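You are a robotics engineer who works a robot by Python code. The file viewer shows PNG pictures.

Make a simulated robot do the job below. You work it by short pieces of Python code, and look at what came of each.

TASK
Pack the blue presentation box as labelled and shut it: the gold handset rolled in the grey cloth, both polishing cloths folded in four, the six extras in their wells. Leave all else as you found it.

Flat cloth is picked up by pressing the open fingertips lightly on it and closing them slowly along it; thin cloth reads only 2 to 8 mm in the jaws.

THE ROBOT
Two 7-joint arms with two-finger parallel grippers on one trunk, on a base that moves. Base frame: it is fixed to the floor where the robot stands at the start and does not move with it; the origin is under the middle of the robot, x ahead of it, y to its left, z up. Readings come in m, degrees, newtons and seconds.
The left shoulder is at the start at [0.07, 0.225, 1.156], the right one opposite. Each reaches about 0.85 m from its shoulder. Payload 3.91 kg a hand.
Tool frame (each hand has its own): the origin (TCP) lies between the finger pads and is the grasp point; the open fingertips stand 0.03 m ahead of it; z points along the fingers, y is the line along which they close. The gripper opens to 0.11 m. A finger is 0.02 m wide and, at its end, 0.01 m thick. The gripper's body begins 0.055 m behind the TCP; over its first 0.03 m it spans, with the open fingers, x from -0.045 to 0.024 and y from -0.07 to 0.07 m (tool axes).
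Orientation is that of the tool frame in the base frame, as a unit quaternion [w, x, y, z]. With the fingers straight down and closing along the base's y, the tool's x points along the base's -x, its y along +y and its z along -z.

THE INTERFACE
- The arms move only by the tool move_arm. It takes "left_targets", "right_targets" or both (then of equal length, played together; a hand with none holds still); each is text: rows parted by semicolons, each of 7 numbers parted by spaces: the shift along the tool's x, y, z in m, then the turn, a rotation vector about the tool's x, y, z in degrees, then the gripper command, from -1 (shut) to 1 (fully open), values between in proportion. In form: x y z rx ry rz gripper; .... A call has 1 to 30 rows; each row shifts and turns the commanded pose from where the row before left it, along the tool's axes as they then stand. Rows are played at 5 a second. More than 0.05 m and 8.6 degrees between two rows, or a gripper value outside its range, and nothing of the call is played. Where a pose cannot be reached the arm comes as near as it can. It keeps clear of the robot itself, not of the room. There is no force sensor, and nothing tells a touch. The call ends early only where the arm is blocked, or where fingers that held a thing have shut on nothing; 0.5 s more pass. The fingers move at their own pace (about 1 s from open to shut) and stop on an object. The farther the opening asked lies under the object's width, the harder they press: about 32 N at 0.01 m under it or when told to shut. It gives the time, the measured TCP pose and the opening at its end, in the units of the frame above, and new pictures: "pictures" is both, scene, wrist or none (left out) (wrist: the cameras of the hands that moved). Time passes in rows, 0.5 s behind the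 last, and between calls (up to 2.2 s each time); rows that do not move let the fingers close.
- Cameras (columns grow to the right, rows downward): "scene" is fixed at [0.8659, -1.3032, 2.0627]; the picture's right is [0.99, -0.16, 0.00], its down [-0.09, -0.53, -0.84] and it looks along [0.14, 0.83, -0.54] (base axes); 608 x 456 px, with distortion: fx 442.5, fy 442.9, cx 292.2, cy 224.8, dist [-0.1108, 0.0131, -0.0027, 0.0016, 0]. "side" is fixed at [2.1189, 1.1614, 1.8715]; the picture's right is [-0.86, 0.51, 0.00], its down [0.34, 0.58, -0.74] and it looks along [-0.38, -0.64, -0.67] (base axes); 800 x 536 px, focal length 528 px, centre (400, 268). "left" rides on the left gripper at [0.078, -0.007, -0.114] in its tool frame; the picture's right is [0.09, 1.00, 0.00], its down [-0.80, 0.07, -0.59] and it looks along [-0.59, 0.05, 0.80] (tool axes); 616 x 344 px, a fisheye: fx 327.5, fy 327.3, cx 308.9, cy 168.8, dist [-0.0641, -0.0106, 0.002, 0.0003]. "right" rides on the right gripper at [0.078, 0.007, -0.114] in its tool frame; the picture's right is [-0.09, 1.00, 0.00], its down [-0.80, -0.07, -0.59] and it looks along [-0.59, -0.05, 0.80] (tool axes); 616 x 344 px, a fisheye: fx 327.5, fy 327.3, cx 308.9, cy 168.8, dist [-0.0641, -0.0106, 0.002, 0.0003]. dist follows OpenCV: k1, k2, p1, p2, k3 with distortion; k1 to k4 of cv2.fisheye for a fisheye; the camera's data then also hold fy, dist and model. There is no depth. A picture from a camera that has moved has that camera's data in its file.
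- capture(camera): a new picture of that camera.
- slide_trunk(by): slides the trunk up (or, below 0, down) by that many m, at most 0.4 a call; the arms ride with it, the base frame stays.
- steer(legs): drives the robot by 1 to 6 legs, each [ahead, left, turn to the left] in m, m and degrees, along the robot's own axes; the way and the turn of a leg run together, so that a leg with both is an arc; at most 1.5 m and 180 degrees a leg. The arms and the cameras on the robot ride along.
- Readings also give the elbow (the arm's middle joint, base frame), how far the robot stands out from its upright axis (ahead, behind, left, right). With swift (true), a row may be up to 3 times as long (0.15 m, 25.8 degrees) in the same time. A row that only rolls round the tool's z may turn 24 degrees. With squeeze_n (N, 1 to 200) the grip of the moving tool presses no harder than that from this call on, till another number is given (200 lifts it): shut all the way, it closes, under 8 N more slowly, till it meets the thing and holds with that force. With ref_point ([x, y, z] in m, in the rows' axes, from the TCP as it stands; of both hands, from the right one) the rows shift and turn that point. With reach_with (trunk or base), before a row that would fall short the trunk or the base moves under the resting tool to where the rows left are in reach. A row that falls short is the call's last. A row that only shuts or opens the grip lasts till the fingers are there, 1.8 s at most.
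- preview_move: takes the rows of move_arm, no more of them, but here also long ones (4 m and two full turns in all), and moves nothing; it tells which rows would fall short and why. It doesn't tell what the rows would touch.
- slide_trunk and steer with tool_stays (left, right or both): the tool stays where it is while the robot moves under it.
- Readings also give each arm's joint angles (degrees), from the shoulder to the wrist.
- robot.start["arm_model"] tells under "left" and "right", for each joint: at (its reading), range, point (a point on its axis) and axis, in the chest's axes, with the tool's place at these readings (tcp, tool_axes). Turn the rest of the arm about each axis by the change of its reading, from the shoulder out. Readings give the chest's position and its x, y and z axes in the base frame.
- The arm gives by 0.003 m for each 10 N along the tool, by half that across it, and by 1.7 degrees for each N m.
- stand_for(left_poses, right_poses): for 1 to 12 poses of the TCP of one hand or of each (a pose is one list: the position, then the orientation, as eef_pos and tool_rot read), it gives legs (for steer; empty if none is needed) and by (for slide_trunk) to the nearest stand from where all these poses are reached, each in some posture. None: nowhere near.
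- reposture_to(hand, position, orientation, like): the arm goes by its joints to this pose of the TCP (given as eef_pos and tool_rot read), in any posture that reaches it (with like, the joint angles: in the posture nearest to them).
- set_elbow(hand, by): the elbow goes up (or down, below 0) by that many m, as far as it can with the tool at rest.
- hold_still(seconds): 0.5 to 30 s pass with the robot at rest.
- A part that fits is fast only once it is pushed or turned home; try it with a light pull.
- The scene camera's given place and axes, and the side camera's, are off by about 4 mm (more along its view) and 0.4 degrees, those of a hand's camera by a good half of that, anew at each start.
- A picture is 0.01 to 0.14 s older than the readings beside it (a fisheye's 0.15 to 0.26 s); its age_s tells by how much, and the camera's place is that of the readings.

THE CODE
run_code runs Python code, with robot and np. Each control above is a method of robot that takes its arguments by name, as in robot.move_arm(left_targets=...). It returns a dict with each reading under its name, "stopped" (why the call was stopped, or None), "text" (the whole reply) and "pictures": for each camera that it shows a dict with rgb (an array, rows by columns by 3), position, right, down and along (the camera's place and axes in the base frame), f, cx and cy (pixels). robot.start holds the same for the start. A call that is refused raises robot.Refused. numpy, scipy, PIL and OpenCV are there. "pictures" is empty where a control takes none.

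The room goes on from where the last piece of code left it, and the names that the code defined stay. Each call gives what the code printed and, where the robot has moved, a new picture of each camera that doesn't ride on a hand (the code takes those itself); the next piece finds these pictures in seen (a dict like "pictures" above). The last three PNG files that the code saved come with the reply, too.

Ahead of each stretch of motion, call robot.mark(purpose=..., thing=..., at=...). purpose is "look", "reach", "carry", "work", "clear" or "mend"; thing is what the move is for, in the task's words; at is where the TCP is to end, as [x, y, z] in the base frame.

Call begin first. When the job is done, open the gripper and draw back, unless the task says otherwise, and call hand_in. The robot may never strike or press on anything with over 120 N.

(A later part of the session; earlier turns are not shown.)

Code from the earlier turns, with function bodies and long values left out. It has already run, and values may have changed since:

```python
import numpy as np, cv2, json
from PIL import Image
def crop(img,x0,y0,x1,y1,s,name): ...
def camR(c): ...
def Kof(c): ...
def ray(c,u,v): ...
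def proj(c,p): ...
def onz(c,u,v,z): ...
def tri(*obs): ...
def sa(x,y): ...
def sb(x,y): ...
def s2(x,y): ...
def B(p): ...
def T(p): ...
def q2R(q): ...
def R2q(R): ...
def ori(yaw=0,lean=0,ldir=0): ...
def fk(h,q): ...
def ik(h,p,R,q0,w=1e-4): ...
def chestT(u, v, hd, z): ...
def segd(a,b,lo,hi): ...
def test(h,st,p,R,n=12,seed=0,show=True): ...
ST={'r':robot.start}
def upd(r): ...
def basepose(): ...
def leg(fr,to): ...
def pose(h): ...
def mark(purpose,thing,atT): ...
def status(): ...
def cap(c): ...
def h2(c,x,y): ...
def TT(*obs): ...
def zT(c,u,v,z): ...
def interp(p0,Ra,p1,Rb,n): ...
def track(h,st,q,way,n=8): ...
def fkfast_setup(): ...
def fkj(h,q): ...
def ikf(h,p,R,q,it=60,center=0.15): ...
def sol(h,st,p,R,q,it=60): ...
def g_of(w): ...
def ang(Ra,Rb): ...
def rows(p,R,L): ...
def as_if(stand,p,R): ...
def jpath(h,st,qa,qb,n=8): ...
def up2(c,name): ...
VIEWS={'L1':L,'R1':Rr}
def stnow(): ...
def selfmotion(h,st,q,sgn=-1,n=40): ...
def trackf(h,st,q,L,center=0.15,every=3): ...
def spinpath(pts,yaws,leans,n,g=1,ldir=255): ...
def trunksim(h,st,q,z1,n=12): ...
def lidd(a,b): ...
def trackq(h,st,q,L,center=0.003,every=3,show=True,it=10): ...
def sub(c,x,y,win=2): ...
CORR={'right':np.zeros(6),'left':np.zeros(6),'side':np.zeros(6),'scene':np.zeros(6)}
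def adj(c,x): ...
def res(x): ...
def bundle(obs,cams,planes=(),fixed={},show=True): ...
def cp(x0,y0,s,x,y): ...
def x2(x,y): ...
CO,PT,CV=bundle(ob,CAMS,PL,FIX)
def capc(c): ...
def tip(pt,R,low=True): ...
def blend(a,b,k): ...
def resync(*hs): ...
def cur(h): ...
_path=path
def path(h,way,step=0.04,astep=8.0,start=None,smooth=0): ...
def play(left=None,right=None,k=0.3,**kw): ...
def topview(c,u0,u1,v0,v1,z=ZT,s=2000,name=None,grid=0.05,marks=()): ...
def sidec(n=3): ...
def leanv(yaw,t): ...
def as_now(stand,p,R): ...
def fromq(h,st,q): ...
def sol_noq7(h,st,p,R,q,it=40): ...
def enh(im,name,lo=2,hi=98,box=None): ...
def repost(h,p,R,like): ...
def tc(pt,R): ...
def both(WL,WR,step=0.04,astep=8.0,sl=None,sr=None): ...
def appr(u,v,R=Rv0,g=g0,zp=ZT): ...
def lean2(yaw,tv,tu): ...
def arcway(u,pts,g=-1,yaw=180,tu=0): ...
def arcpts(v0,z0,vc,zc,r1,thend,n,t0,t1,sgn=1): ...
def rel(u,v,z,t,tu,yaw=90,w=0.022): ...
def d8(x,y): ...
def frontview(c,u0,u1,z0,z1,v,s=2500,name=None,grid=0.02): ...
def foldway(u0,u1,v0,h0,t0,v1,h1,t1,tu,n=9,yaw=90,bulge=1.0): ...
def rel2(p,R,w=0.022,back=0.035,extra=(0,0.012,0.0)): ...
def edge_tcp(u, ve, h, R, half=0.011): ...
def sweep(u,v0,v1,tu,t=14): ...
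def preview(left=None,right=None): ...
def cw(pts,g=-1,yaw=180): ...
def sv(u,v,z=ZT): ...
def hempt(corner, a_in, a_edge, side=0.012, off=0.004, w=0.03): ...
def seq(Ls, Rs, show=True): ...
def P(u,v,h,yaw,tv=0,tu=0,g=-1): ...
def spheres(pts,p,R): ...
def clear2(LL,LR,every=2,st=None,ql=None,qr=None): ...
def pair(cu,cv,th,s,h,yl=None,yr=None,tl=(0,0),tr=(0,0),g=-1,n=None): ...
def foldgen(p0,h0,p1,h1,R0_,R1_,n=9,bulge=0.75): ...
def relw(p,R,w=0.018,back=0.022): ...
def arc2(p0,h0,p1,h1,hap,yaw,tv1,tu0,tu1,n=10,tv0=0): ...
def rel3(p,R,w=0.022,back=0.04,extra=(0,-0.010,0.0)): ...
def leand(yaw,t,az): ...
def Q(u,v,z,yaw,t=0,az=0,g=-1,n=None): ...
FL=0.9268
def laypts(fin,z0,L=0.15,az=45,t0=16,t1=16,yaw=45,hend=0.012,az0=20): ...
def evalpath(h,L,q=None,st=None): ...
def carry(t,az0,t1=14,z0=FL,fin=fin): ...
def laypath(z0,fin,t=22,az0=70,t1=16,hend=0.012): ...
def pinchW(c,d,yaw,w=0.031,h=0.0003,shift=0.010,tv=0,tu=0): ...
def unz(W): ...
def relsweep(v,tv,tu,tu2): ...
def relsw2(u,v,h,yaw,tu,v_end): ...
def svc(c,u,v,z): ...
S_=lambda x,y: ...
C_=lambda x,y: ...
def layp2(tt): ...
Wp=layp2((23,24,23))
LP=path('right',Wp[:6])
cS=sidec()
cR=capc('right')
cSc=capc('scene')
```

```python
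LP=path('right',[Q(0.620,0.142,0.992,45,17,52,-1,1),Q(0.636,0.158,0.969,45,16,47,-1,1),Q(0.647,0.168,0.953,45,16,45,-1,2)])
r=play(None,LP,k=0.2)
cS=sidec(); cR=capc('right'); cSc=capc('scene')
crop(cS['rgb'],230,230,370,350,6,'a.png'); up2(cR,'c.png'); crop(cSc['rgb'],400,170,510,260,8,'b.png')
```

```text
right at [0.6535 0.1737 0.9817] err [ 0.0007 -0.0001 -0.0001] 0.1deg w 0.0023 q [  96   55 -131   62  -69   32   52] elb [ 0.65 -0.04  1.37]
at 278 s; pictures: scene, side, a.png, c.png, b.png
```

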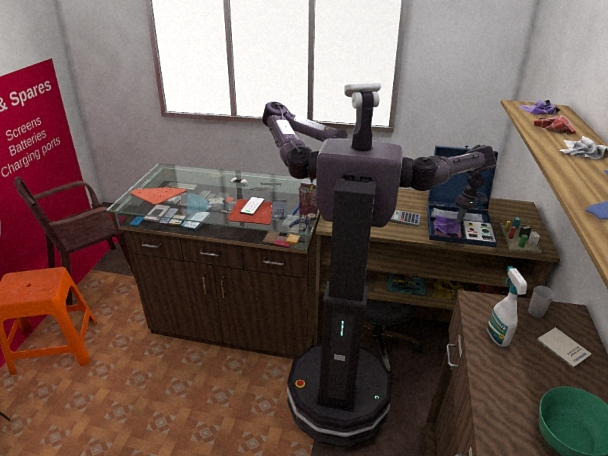

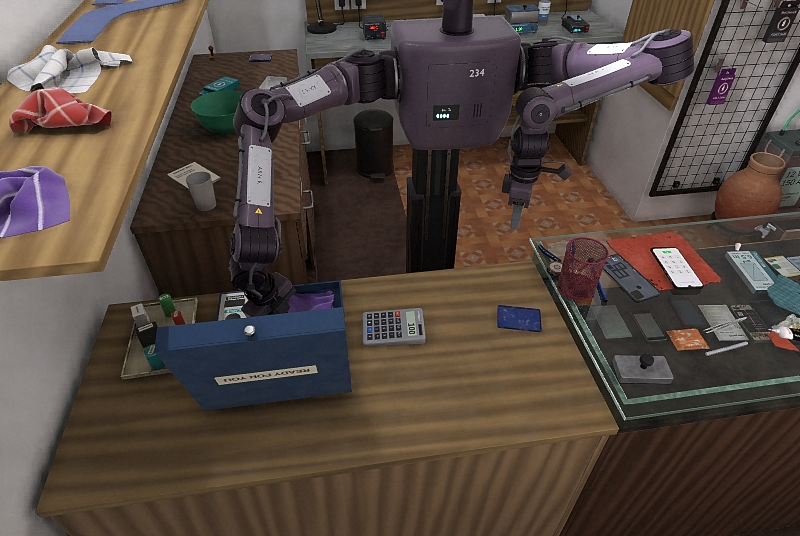

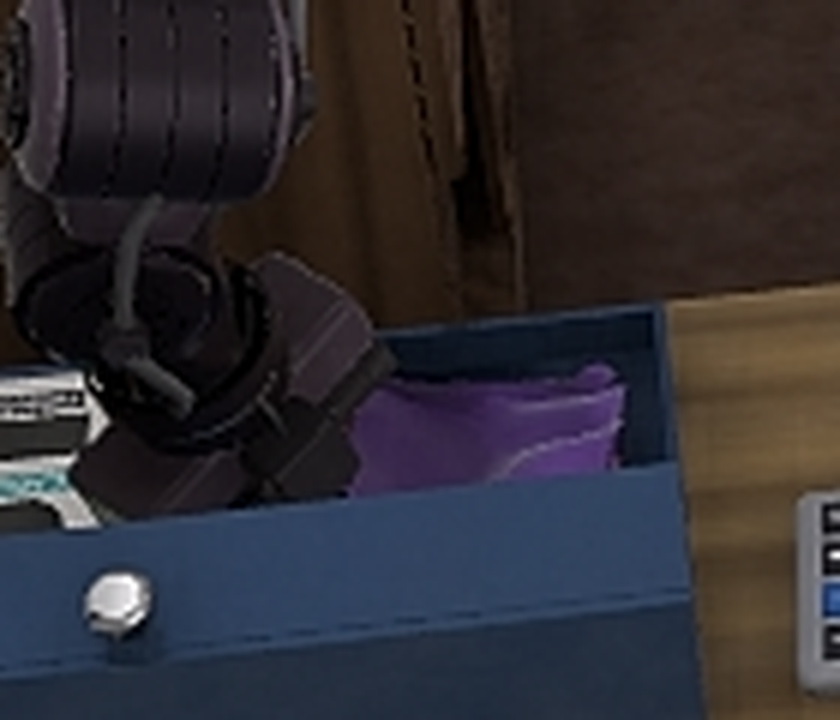

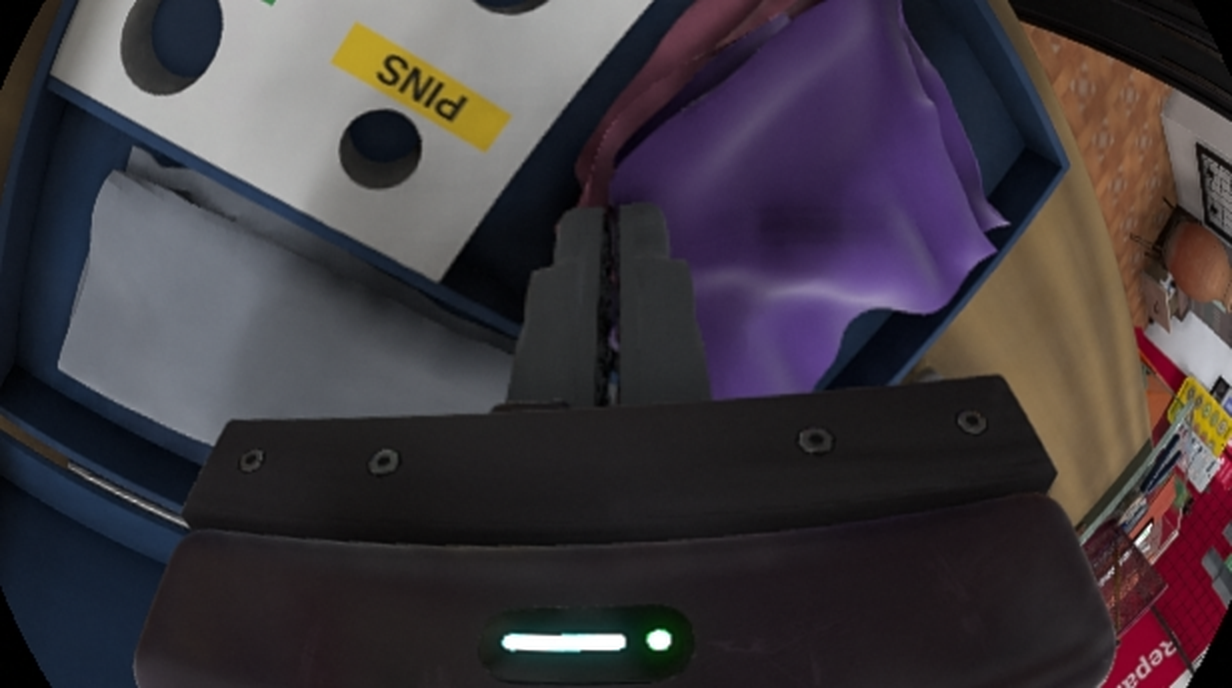

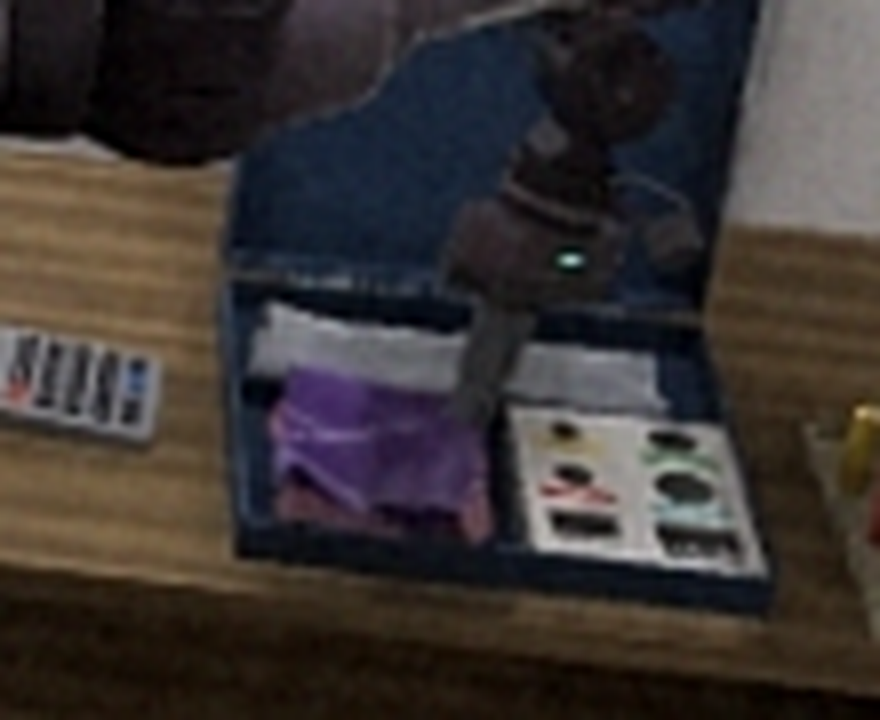

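```python
cL=capc('left')
topview(cSc,0.48,0.72,0.0,0.28,z=0.95,s=3200,name='a.png',grid=0.02)
topview(cR,0.48,0.72,0.0,0.28,z=0.95,s=3200,name='b.png',grid=0.02)
S_=lambda x,y:(cS,*cp(230,230,6,x,y)); C_=lambda x,y:(cSc,*cp(400,170,8,x,y))
print(TT(S_(625,390),h2(cR,997,250)), TT(S_(612,368),h2(cR,1009,226)))
up2(cL,'c.png')
```

```text
(array([0.5332, 0.0923, 0.9571]), [0.0014, 0.0014]) (array([0.5381, 0.0826, 0.9593]), [0.0002, 0.0002])
at 278 s; pictures: a.png, b.png, c.png
```

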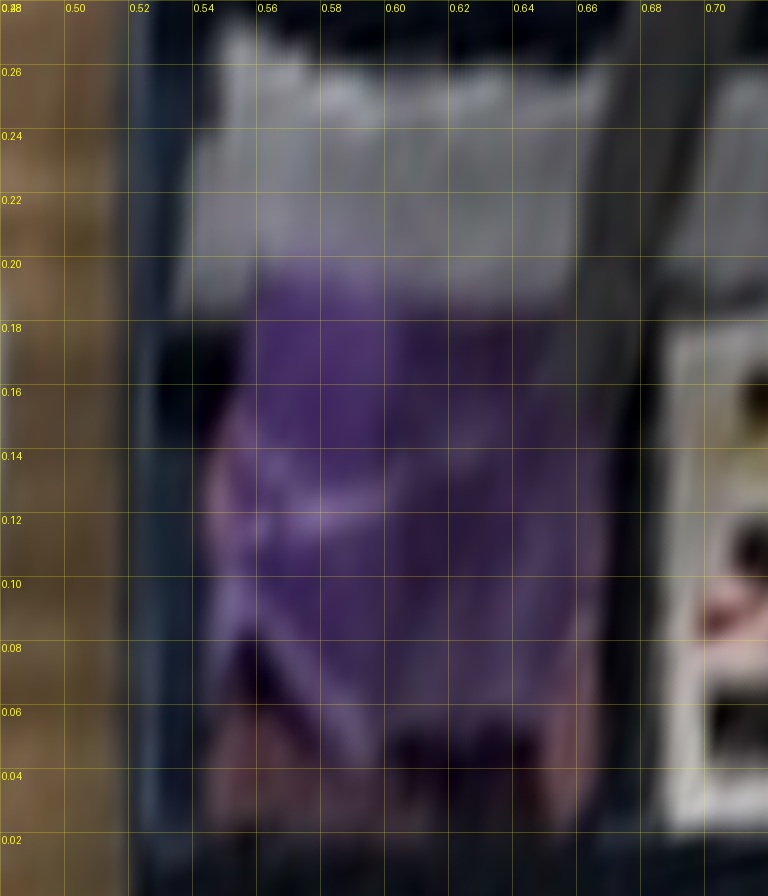

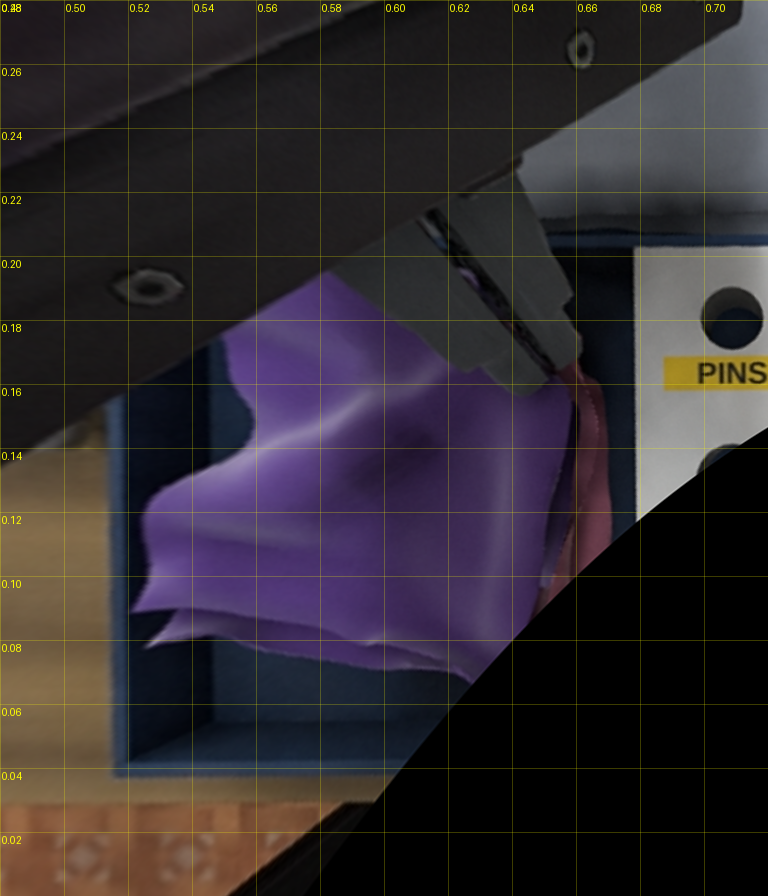

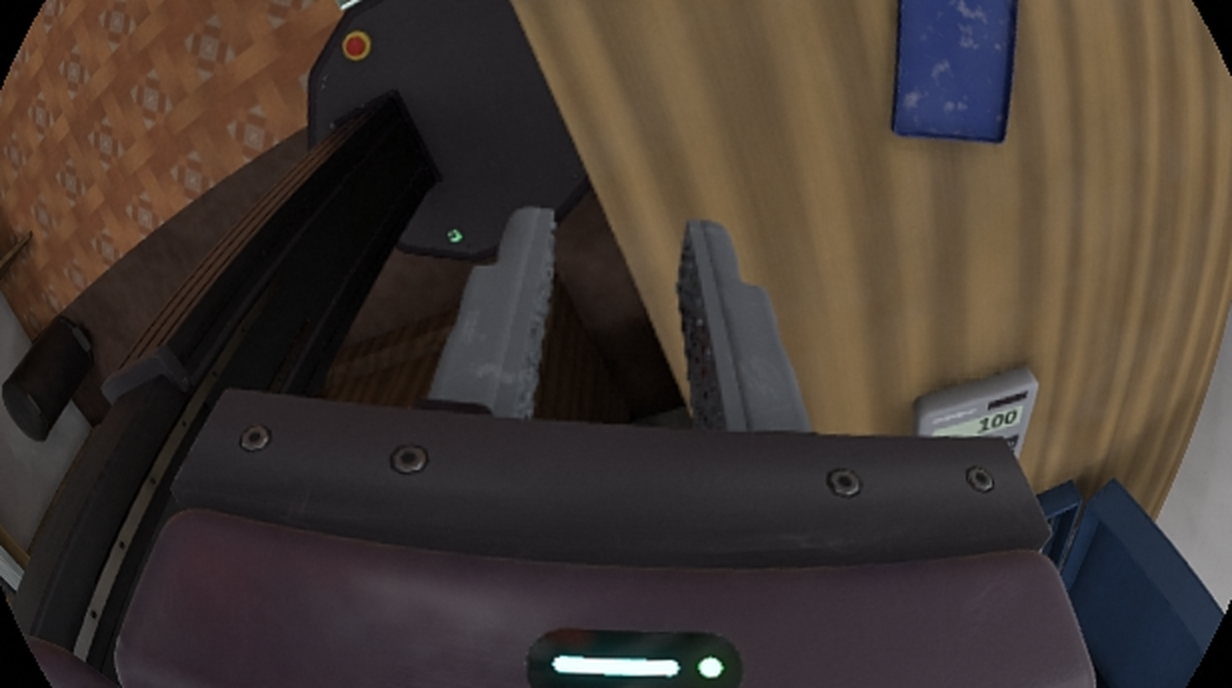

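```python
LP=path('right',[Q(0.649,0.155,0.956,60,15,45,-1,4)])
pv=preview(None,LP)
mark('carry','purple polishing cloth',(0.654,0.16,0.985))
r=play(None,LP,k=0.2)
cS=sidec(); cR=capc('right'); cSc=capc('scene')
crop(cS['rgb'],230,230,370,350,6,'a.png'); up2(cR,'c.png'); crop(cSc['rgb'],400,170,510,260,8,'b.png')
```

```text
every row is in reach
right at [0.6546 0.1612 0.9851] err [0.0001 0.0007 0.0001] 0.2deg w 0.0023 q [  97   58 -130   66  -69   29   38] elb [ 0.66 -0.05  1.37]
at 279 s; pictures: scene, side, a.png, c.png, b.png
```

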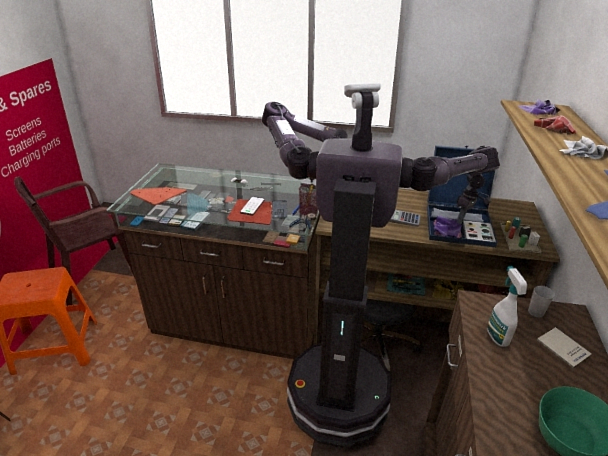

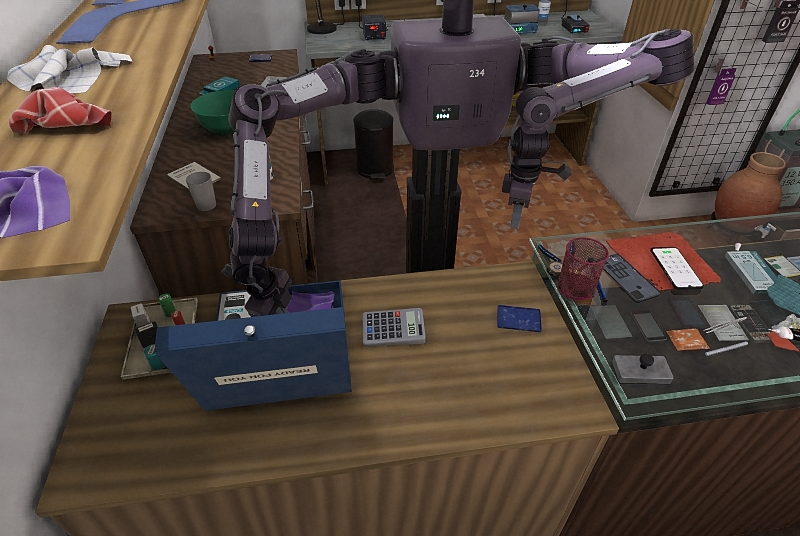

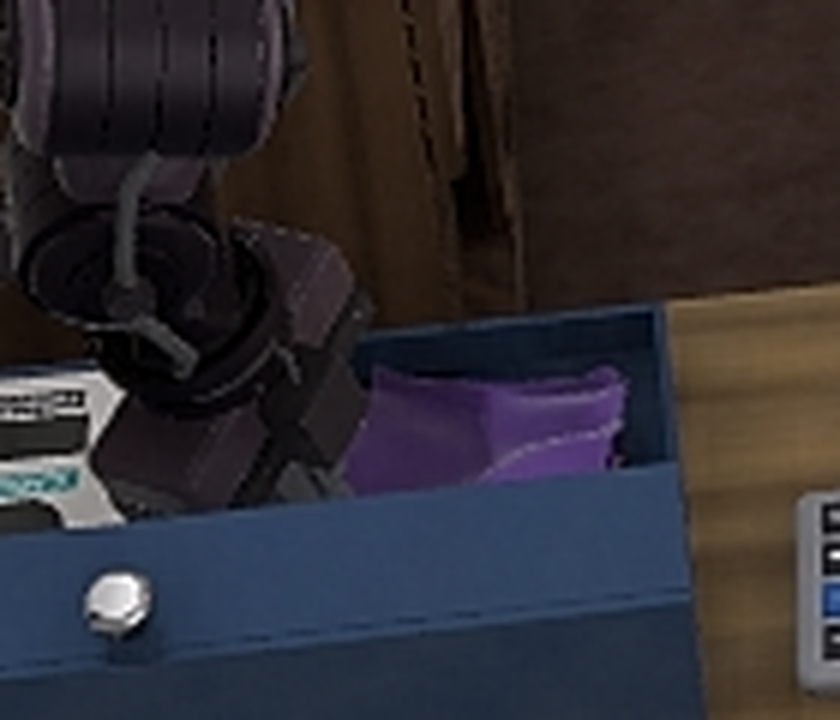

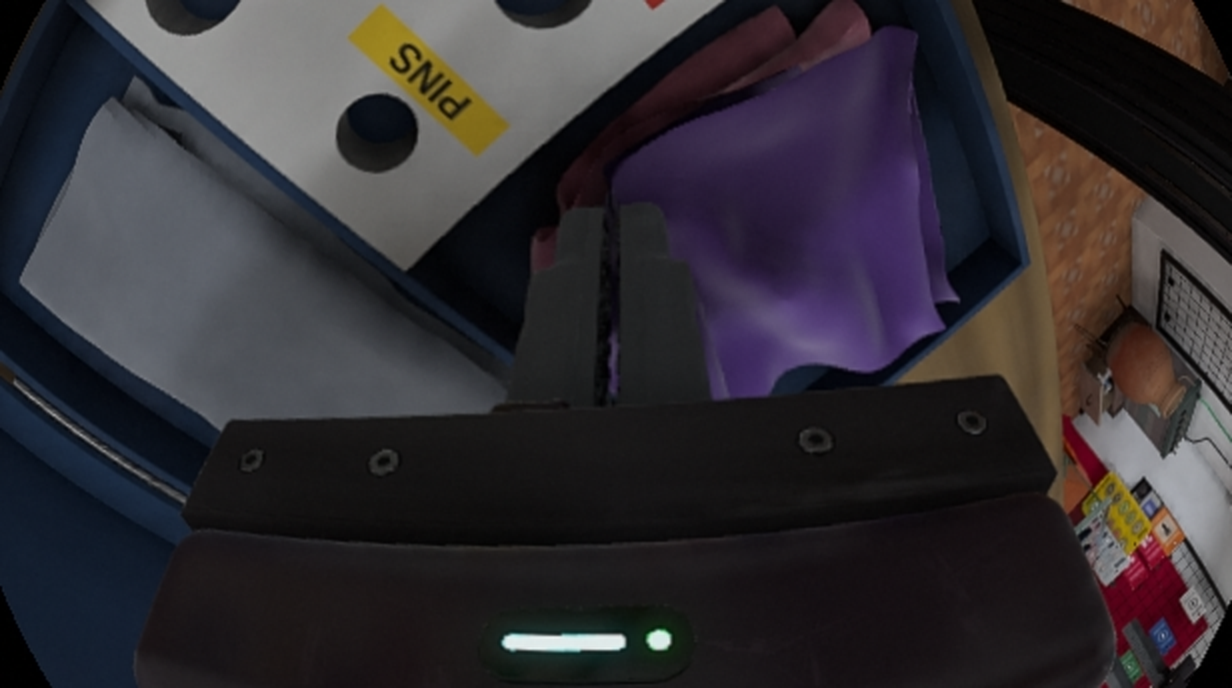

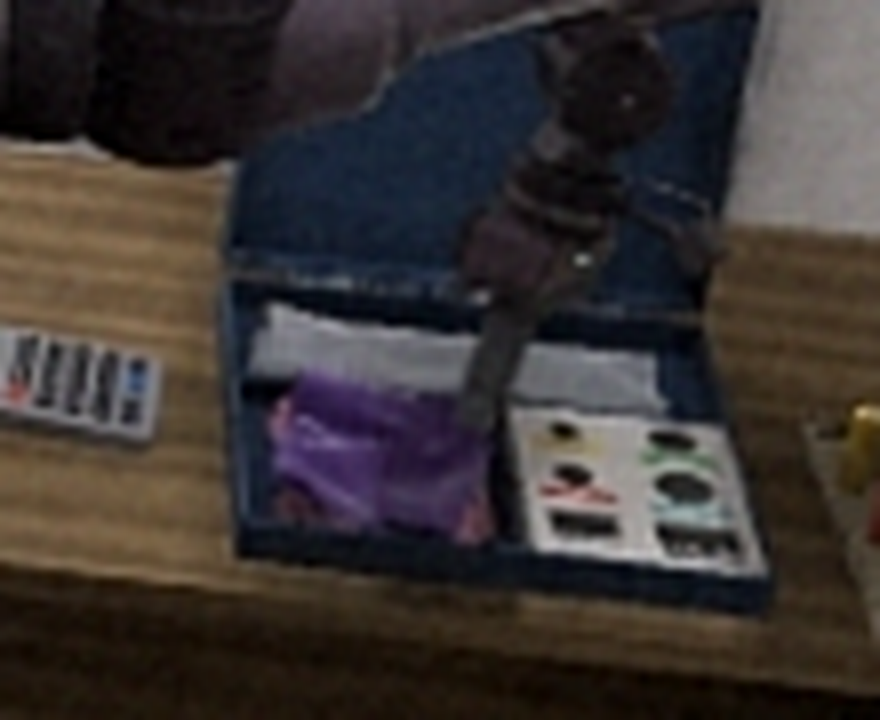

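```python
print(list(CV.keys()),list(VIEWS.keys()))
for k in ['R2','R3','R4','R5']: print(k,T(CV[k]['position']))
print(T(VIEWS['R8']['position']))
ims=[np.array(Image.fromarray(c['rgb'])) for c in [CV['R2'],CV['R3'],CV['R4'],CV['R5']]]
Image.fromarray(np.vstack([np.hstack(ims[:2]),np.hstack(ims[2:])])).save('a.png')
up2(VIEWS['R8'],'b.png')
crop(cS['rgb'],105,280,215,390,8,'c.png')
```

```text
['D', 'L1', 'R1', 'R2', 'R3', 'R4', 'R5', 'R5tool'] ['L1', 'R1', 'R2', 'R3', 'R4', 'R5', 'R5b', 'R6', 'R7', 'R8', 'R9', 'wells_pins', 'box_after_pink']
R2 [0.6028 0.2475 1.1544]
R3 [0.7722 0.1557 1.1918]
R4 [0.8978 0.21   1.1944]
R5 [0.9324 0.3096 1.1768]
[0.9647 0.3048 1.0964]
at 279 s; pictures: a.png, b.png, c.png
```

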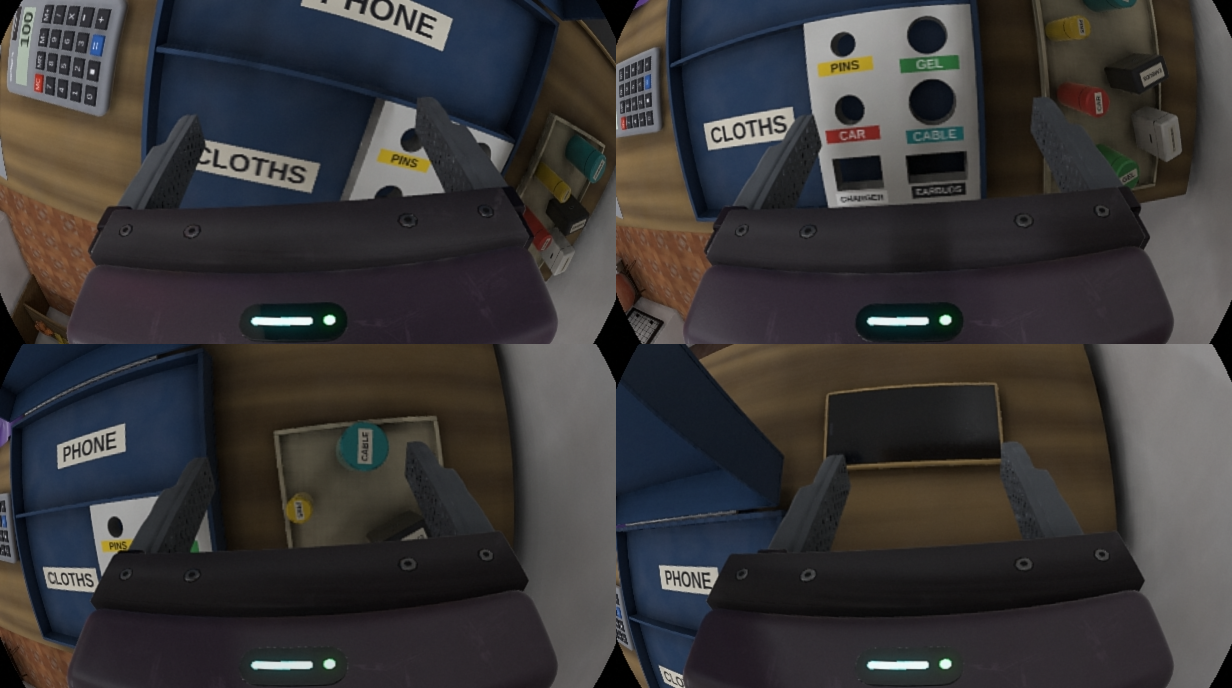

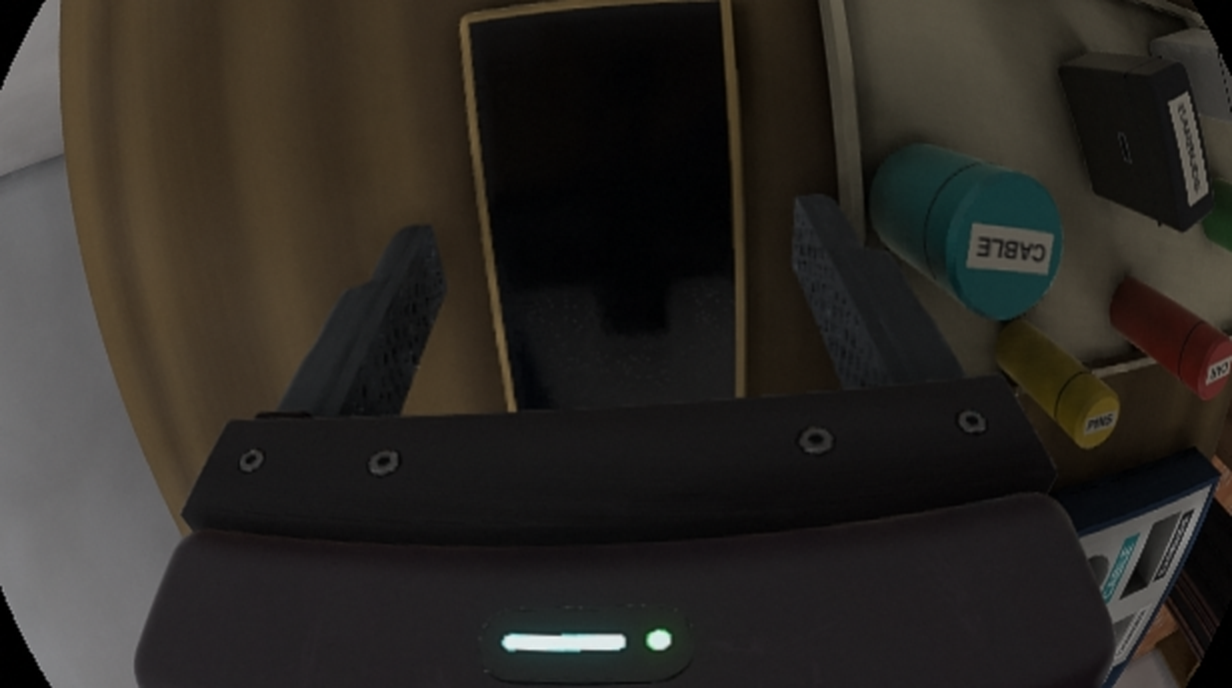

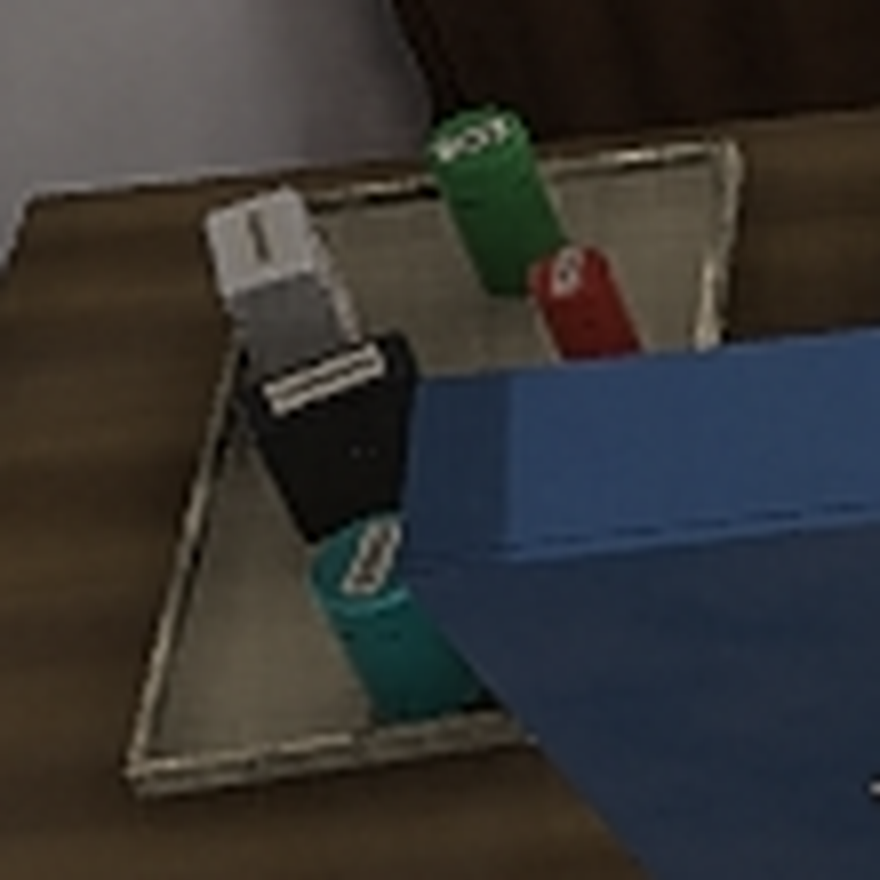

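```python
print(CORR)
for k in ['R2','R3','R4','R5']: print(k,CV[k]['position']-VIEWS[k]['position'],np.array(CV[k]['along'])-np.array(VIEWS[k]['along']), [x for x in CV[k] if x!='rgb'])
print([ (k,T(VIEWS[k]['position'])) for k in VIEWS])
crop(CV['R3']['rgb'],410,0,600,200,5,'a.png'); crop(CV['R4']['rgb'],260,60,460,210,5,'b.png'); crop(VIEWS['R8']['rgb'],416,0,616,240,4,'c.png')
```

```text
{'right': array([ 0.0005,  0.002 ,  0.0007,  0.0003, -0.002 ,  0.0069]), 'left': array([ 0.    , -0.    , -0.0012, -0.0012,  0.0047, -0.0021]), 'side': array([ 0.0032, -0.0022,  0.0036,  0.0007,  0.003 ,  0.0035]), 'scene': array([0., 0., 0., 0., 0., 0.])}
R2 [ 0.002  -0.0019  0.0006] [ 0.0032  0.0004 -0.0003] ['position', 'right', 'down', 'along', 'f', 'cx', 'cy', 'fy', 'dist', 'model', 'age_s']
R3 [-0.0026 -0.0006 -0.0002] [ 0.0028  0.0005 -0.0006] ['position', 'right', 'down', 'along', 'f', 'cx', 'cy', 'fy', 'dist', 'model', 'age_s']
R4 [-0.0019 -0.0035 -0.0004] [-0.0033 -0.0036  0.0006] ['position', 'right', 'down', 'along', 'f', 'cx', 'cy', 'fy', 'dist', 'model', 'age_s']
R5 [-0.0002 -0.0022 -0.0012] [ 0.0035 -0.0022 -0.0002] ['position', 'right', 'down', 'along', 'f', 'cx', 'cy', 'fy', 'dist', 'model', 'age_s']
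[('L1', array([-0.0904, -0.1845,  1.2772])), ('R1', array([ 0.2776, -0.1274,  1.2042])), ('R2', array([0.6003, 0.2485, 1.1538])), ('R3', array([0.7744, 0.1573, 1.192 ])), ('R4', array([0.8982, 0.2139, 1.1948])), ('R5', array([0.9317, 0.3117, 1.178 ])), ('R5b', array([0.932 , 0.3117, 1.1778])), ('R6', array([0.922 , 0.3873, 1.0834])), ('R7', array([0.9253, 0.3438, 1.0901])), ('R8', array([0.9647, 0.3048, 1.0964])), ('R9', array([0.7449, 0.2619, 1.1129])), ('wells_pins', array([0.7186, 0.1339, 1.08  ])), ('box_after_pink', array([0.6948, 0.1221, 1.1831]))]
at 279 s; pictures: a.png, b.png, c.png
```

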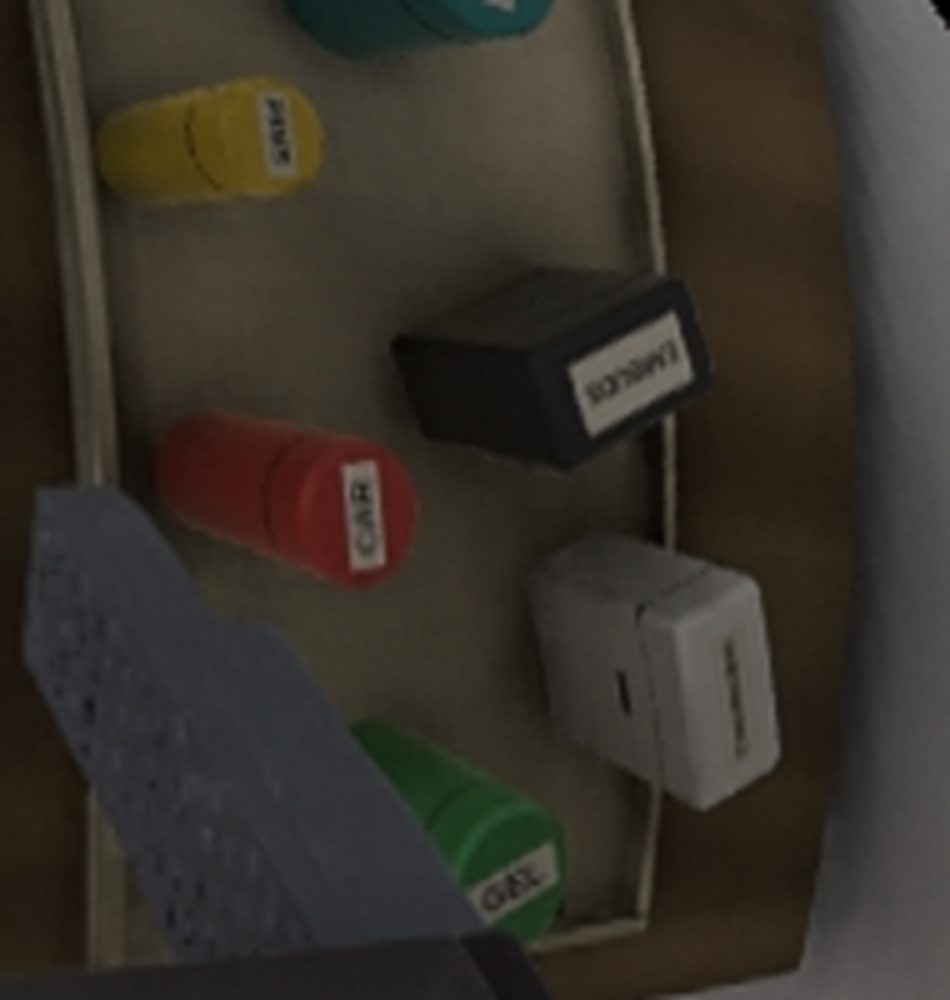

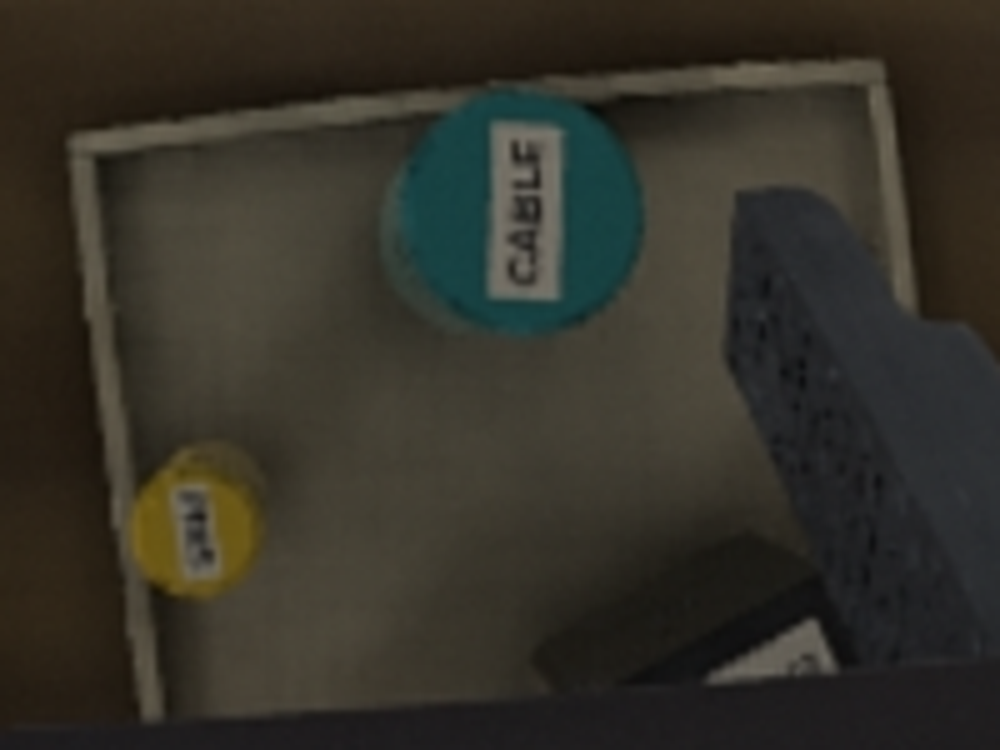

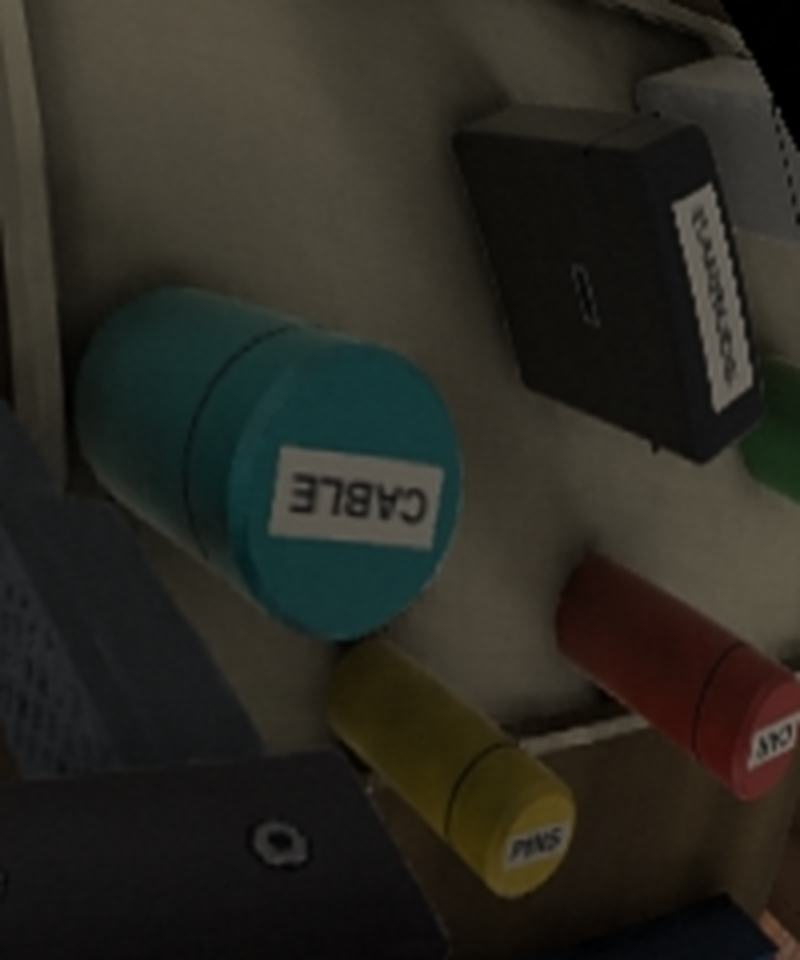

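```python
V3,V4=CV['R3'],CV['R4']; cS0=cS
for nm,V8 in (('raw',VIEWS['R8']),('adj',adj(VIEWS['R8'],CORR['right']))):
    o3=lambda x,y:(V3,*cp(410,0,5,x,y)); o4=lambda x,y:(V4,*cp(260,60,5,x,y)); o8=lambda x,y:(V8,*cp(416,0,4,x,y)); oS=lambda x,y:(cS0,*cp(105,280,8,x,y))
    print(nm)
    print('pins',TT(o3(277,135),o4(195,532),o8(536,843)))
    print('cable',TT(o4(526,211),o8(356,498),oS(374,556)))
    print('car',TT(o3(364,515),o8(774,742),oS(567,271)))
    print('gel',TT(o3(513,885),oS(474,138)))
    print('earb',TT(o3(631,375),o8(711,297),oS(323,379)))
    print('charger',TT(o3(733,695),oS(259,235)))
    print('earb label ends',TT(o3(683,347),o8(693,192),oS(270,399)),TT(o3(580,403),o8(733,402),oS(379,358)))
    print('charger corners',TT(o3(757,573),oS(224,302)),TT(o3(779,762),oS(205,217)),TT(o3(703,808),oS(290,186)),TT(o3(668,620),oS(312,270)))
```

```text
raw
pins (array([0.883 , 0.1856, 0.9789]), [0.0013, 0.0004, 0.001])
cable (array([0.9301, 0.226 , 0.9765]), [0.0006, 0.0006, 0.0002])
car (array([0.8937, 0.1301, 0.9827]), [0.001, 0.0008, 0.0009])
gel (array([0.9321, 0.0684, 0.9792]), [0.0, 0.0])
earb (array([0.9584, 0.1541, 0.9728]), [0.0008, 0.0012, 0.0009])
charger (array([0.9871, 0.0986, 0.9768]), [0.0004, 0.0004])
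earb label ends (array([0.972 , 0.1599, 0.9734]), [0.0006, 0.0005, 0.0006]) (array([0.9441, 0.1487, 0.9742]), [0.0012, 0.0012, 0.0011])
charger corners (array([0.9935, 0.1209, 0.9741]), [0.0005, 0.0005]) (array([1.0068, 0.0848, 0.9735]), [0.0002, 0.0002]) (array([0.9837, 0.0771, 0.9747]), [0.0004, 0.0004]) (array([0.9708, 0.1112, 0.9727]), [0.0006, 0.0006])
adj
pins (array([0.8827, 0.1857, 0.9798]), [0.0014, 0.0007, 0.0013])
cable (array([0.9295, 0.2263, 0.9775]), [0.0012, 0.0012, 0.0003])
car (array([0.8933, 0.1303, 0.9833]), [0.0011, 0.001, 0.0012])
gel (array([0.9321, 0.0684, 0.9792]), [0.0, 0.0])
earb (array([0.9578, 0.1544, 0.9734]), [0.0011, 0.0017, 0.0014])
charger (array([0.9871, 0.0986, 0.9768]), [0.0004, 0.0004])
earb label ends (array([0.9714, 0.1602, 0.9739]), [0.0009, 0.001, 0.001]) (array([0.9436, 0.149 , 0.9747]), [0.0014, 0.0016, 0.0014])
charger corners (array([0.9935, 0.1209, 0.9741]), [0.0005, 0.0005]) (array([1.0068, 0.0848, 0.9735]), [0.0002, 0.0002]) (array([0.9837, 0.0771, 0.9747]), [0.0004, 0.0004]) (array([0.9708, 0.1112, 0.9727]), [0.0006, 0.0006])
at 279 s; pictures: none, as the robot has not moved
```

```python
EX={'PINS':(0.883,0.1856,0.979),'CABLE':(0.930,0.226,0.9765),'CAR':(0.8937,0.130,0.9825),'GEL':(0.932,0.068,0.979),'EARBUDS':(0.958,0.154,0.974),'CHARGER':(0.988,0.0985,0.976)}
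WELL={'PINS':(0.710,0.180),'GEL':(0.774,0.180),'CAR':(0.7105,0.128),'CABLE':(0.774,0.129),'CHARGER':(0.711,0.0765),'EARBUDS':(0.7745,0.0775)}
def seqall(order,yaws):
    W=[]
    for n in order:
        e=EX[n]; w=WELL[n]; y0,y1=yaws[n]
        W+=[Q(e[0],e[1],1.0,y0),Q(e[0],e[1],0.957,y0),Q(e[0],e[1],1.022,y0),Q(w[0]+0.02,w[1],1.022,y1),Q(w[0],w[1],0.961,y1),Q(w[0],w[1],1.005,y1)]
    return W
yaws={'PINS':(120,120),'CABLE':(120,120),'CAR':(120,120),'GEL':(120,120),'EARBUDS':(112,90),'CHARGER':(20.5,90)}
order=['EARBUDS','CHARGER','GEL','CAR','PINS','CABLE']
W=seqall(order,yaws); s0=Q(0.7,0.13,1.02,90)
L=_path('right',W,0.04,8.0,s0)
for az in (105,120,135):
  for cz in (1.12,1.17,1.22,1.27,1.32):
    st=(0.344,-0.348,az-90,cz)
    q0,e,_=sol('right',st,s0[0],s0[1],[110,50,-130,100,-75,25,10])
    e_,qmin,qmax,sh,_=evalpath('right',L,q=q0,st=st); print('U',az,cz,'e %.3f'%e_,qmin,qmax,'sh %.3f'%sh)
for az in (105,120):
  for cz in (1.36,1.41):
    st=(0.344,-0.348,az-90,cz)
    q0,e,_=sol('right',st,s0[0],s0[1],[10,10,-30,100,0,-105,-90])
    e_,qmin,qmax,sh,_=evalpath('right',L,q=q0,st=st); print('N',az,cz,'e %.3f'%e_,qmin,qmax,'sh %.3f'%sh)
```

```text
U 105 1.12 e 0.811 [  78.   53. -147.    2.  -84. -115.  -64.] [170. 147. 103. 102. -78.  29. 172.] sh 0.000
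U 105 1.17 e 0.911 [  79.   67. -147.    2.  -84. -115.  -53.] [170. 147. 100.  97. -79.  17. 172.] sh 0.000
U 105 1.22 e 0.311 [ -48.   74. -147.   40.  -84.  -17.  -48.] [167. 133.  -3. 122. -44.  62.  60.] sh 0.017
U 105 1.27 e 0.113 [ -56.   81. -109.   40.  -84.   -7.  -49.] [119. 127.  -1. 121. -39.  57.  56.] sh 0.000
U 105 1.32 e 0.033 [-66.  81. -90.  42. -84.  -0. -48.] [ 90. 124.   5. 118. -32.  53.  46.] sh 0.000
U 120 1.12 e 0.624 [ 138.   48.  -41.    2.  -84. -115.  -86.] [ 170.   86.   70.    2.  -66. -114.   75.] sh 0.001
U 120 1.17 e 0.004 [-13. 119. -79.  51. -72.  26. -38.] [ 43. 147. -39. 125. -52.  66.  54.] sh 0.075
U 120 1.22 e 0.000 [-11. 114. -85.  53. -65.  20. -33.] [ 41. 146. -43. 126. -48.  59.  56.] sh 0.043
U 120 1.27 e 0.000 [-14. 108. -90.  52. -60.  14. -27.] [ 41. 141. -44. 125. -40.  53.  59.] sh 0.015
U 120 1.32 e 0.000 [-26. 102. -99.  48. -57.   8. -28.] [ 45. 135. -33. 124. -30.  47.  62.] sh 0.000
U 135 1.12 e 0.128 [   7.  119. -107.   38.  -84.   27.  -60.] [ 64. 147. -59. 121. -54.  81.  38.] sh 0.124
U 135 1.17 e 0.098 [  14.  117. -105.   41.  -84.   18.  -56.] [ 70. 147. -66. 122. -53.  71.  40.] sh 0.100
U 135 1.22 e 0.072 [  21.  114. -110.   44.  -84.   11.  -53.] [ 74. 147. -72. 122. -49.  63.  41.] sh 0.075
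U 135 1.27 e 0.081 [  25.  111. -120.   49.  -59.   17.  -26.] [ 60. 147. -78. 125. -24.  59.  53.] sh 0.043
U 135 1.32 e 0.023 [  18.  106. -130.   48.  -52.   12.  -20.] [ 69. 147. -82. 123. -12.  57.  55.] sh 0.024
N 105 1.36 e 0.041 [  -1.   -4.   44.   43.  -43. -115. -158.] [ 36.  41.  75. 120.  10. -93. -81.] sh 0.200
N 105 1.41 e 0.010 [   1.   -8.   41.   29.  -61. -115. -147.] [ 34.  45.  79. 115.  -1. -80. -73.] sh 0.172
N 120 1.36 e 0.042 [  -2.   -7.   66.   47.  -42. -115. -164.] [ 20.  48. 100. 123.  10. -95. -88.] sh 0.203
N 120 1.41 e 0.012 [  -0.  -10.   68.   34.  -60. -115. -151.] [ 21.  50. 104. 118.  -2. -83. -79.] sh 0.188
at 279 s; pictures: none, as the robot has not moved
```

```python
def G(u,v,zc,az,t,g=-1,n=None,s=0.012):
    """finger axis crosses (u,v,zc) s from the tips; wrist leans t toward az; camera on the upper side"""
    R=leand(az-90,t,az); p=np.array([u,v,zc])+R[:,2]*(s-0.03); w=(p,R,g); return w+(n,) if n else w
def seqall(order,azs,t):
    W=[]
    for n in order:
        e=EX[n]; w=WELL[n]; a0,a1=azs[n]; zc=e[2]-0.012
        W+=[G(e[0],e[1],zc+0.045,a0,t),G(e[0],e[1],zc,a0,t),G(e[0],e[1],zc+0.07,a0,t),G(w[0]+0.02,w[1],zc+0.07,a1,t),G(w[0],w[1],zc+0.004,a1,t),G(w[0],w[1],zc+0.05,a1,t)]
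    return W
azs={'PINS':(222,230),'CABLE':(222,225),'CAR':(215,225),'GEL':(210,225),'EARBUDS':(202,180),'CHARGER':(200.5,270)}
order=['GEL','PINS','CABLE','CAR','EARBUDS','CHARGER']
qn=ST['r']['right_joint angles']; st0=stnow(); c0=cur('right')
for t in (25,30,35):
  for cz in (1.2,1.25,1.3,1.365):
    st=(*st0[:3],cz); dz=np.array([0,0,cz-st0[3]])
    W=[Q(0.65,0.15,1.02,60,15,45),Q(0.68,0.13,1.03,95,0,0)]+seqall(order,azs,t)
    L=_path('right',W,0.04,8.0,c0)
    o=trackq('right',st0,qn,L[:6],center=0.04,it=14,show=False)
    o2=trackq('right',st0,o[-1][0],L[6:16],center=0.04,it=14,show=False)
    q=o2[-1][0]
    for k in range(1,9): q=trackq('right',(*st0[:3],st0[3]+(cz-st0[3])*k/8),q,[L[15]],center=0.01,it=14,show=False)[0][0]
    e_,qmin,qmax,sh,_=evalpath('right',L[16:],q=q,st=st); print(t,cz,'e %.3f'%e_,qmin,qmax,'sh %.3f'%sh)
for i,x in enumerate(o+o2): print(i,L[i][0].round(2),'%.3f'%x[1],x[0].round(),x[2][3].round(2))
```

```text
25 1.2 e 0.183 [ 63.  62. -99.  25. -84. -39. -90.] [116. 114. -49. 115. -66.   7.  10.] sh 0.117
25 1.25 e 0.108 [ 70.  65. -91.  30. -84. -27. -89.] [ 95. 115. -66. 115. -52.   7.  10.] sh 0.125
25 1.3 e 0.044 [ 58.  63. -98.  29. -84. -27. -88.] [ 91. 115. -69. 115. -39.   6.   9.] sh 0.117
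25 1.365 e 0.000 [  43.   51. -106.   11.  -80.  -29.  -87.] [ 86. 111. -69. 111. -25.   9.   8.] sh 0.078
30 1.2 e 0.195 [ 54.  71. -90.  41. -84. -41. -90.] [106. 118. -40. 117. -59.   8.  14.] sh 0.131
30 1.25 e 0.114 [ 64.  73. -91.  45. -84. -31. -89.] [ 93. 119. -60. 118. -44.   8.  14.] sh 0.136
30 1.3 e 0.049 [ 58.  70. -99.  43. -84. -33. -89.] [ 90. 119. -66. 117. -30.   7.  14.] sh 0.117
30 1.365 e 0.000 [  40.   64. -107.   34.  -81.  -35.  -88.] [ 84. 114. -69. 113. -15.   4.  12.] sh 0.078
35 1.2 e 0.204 [ 56.  77. -94.  52. -84. -37. -92.] [108. 122. -46. 120. -53.   8.  19.] sh 0.147
35 1.25 e 0.122 [ 59.  77. -93.  55. -84. -36. -93.] [ 91. 123. -59. 120. -39.   7.  19.] sh 0.147
35 1.3 e 0.058 [  57.   75. -100.   52.  -84.  -39.  -92.] [ 88. 121. -67. 118. -22.   6.  18.] sh 0.121
35 1.365 e 0.000 [  36.   69. -108.   44.  -83.  -42.  -89.] [ 83. 116. -69. 114.  -4.   4.  16.] sh 0.078
0 [0.65 0.16 1.02] 0.000 [ 100.   59. -128.   67.  -75.   28.   36.] [ 0.66 -0.06  1.38]
1 [0.66 0.16 1.05] 0.000 [ 105.   61. -127.   69.  -80.   27.   35.] [ 0.67 -0.07  1.39]
2 [0.66 0.15 1.05] 0.000 [ 106.   64. -126.   74.  -80.   22.   30.] [ 0.67 -0.08  1.39]
3 [0.67 0.15 1.05] 0.000 [ 108.   68. -125.   78.  -79.   17.   24.] [ 0.68 -0.1   1.39]
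4 [0.67 0.14 1.06] 0.000 [ 109.   71. -124.   82.  -79.   13.   18.] [ 0.69 -0.12  1.39]
5 [0.68 0.14 1.06] 0.000 [ 109.   75. -123.   85.  -79.    8.   12.] [ 0.69 -0.13  1.39]
6 [0.68 0.13 1.06] 0.000 [ 109.   78. -121.   89.  -78.    4.    5.] [ 0.7  -0.15  1.38]
7 [0.71 0.12 1.06] 0.000 [ 108.   82. -120.   89.  -78.   -2.   -2.] [ 0.7  -0.17  1.37]
8 [0.75 0.11 1.05] 0.000 [ 107.   86. -118.   88.  -76.   -8.   -9.] [ 0.71 -0.19  1.37]
9 [0.78 0.1  1.05] 0.000 [ 104.   90. -116.   88.  -72.  -13.  -18.] [ 0.71 -0.2   1.36]
10 [0.82 0.09 1.04] 0.000 [ 102.   93. -115.   87.  -67.  -17.  -26.] [ 0.71 -0.22  1.36]
11 [0.85 0.08 1.04] 0.000 [  99.   97. -114.   86.  -60.  -20.  -35.] [ 0.71 -0.24  1.35]
12 [0.89 0.07 1.03] 0.000 [  95.   99. -113.   85.  -51.  -21.  -44.] [ 0.71 -0.26  1.35]
13 [0.92 0.06 1.03] 0.000 [  92.  101. -114.   82.  -41.  -20.  -53.] [ 0.71 -0.27  1.35]
14 [0.92 0.06 1.  ] 0.000 [  88.   99. -116.   80.  -36.  -19.  -50.] [ 0.71 -0.25  1.36]
15 [0.92 0.06 0.98] 0.000 [  84.   96. -118.   78.  -32.  -17.  -48.] [ 0.71 -0.24  1.36]
at 279 s; pictures: none, as the robot has not moved
```

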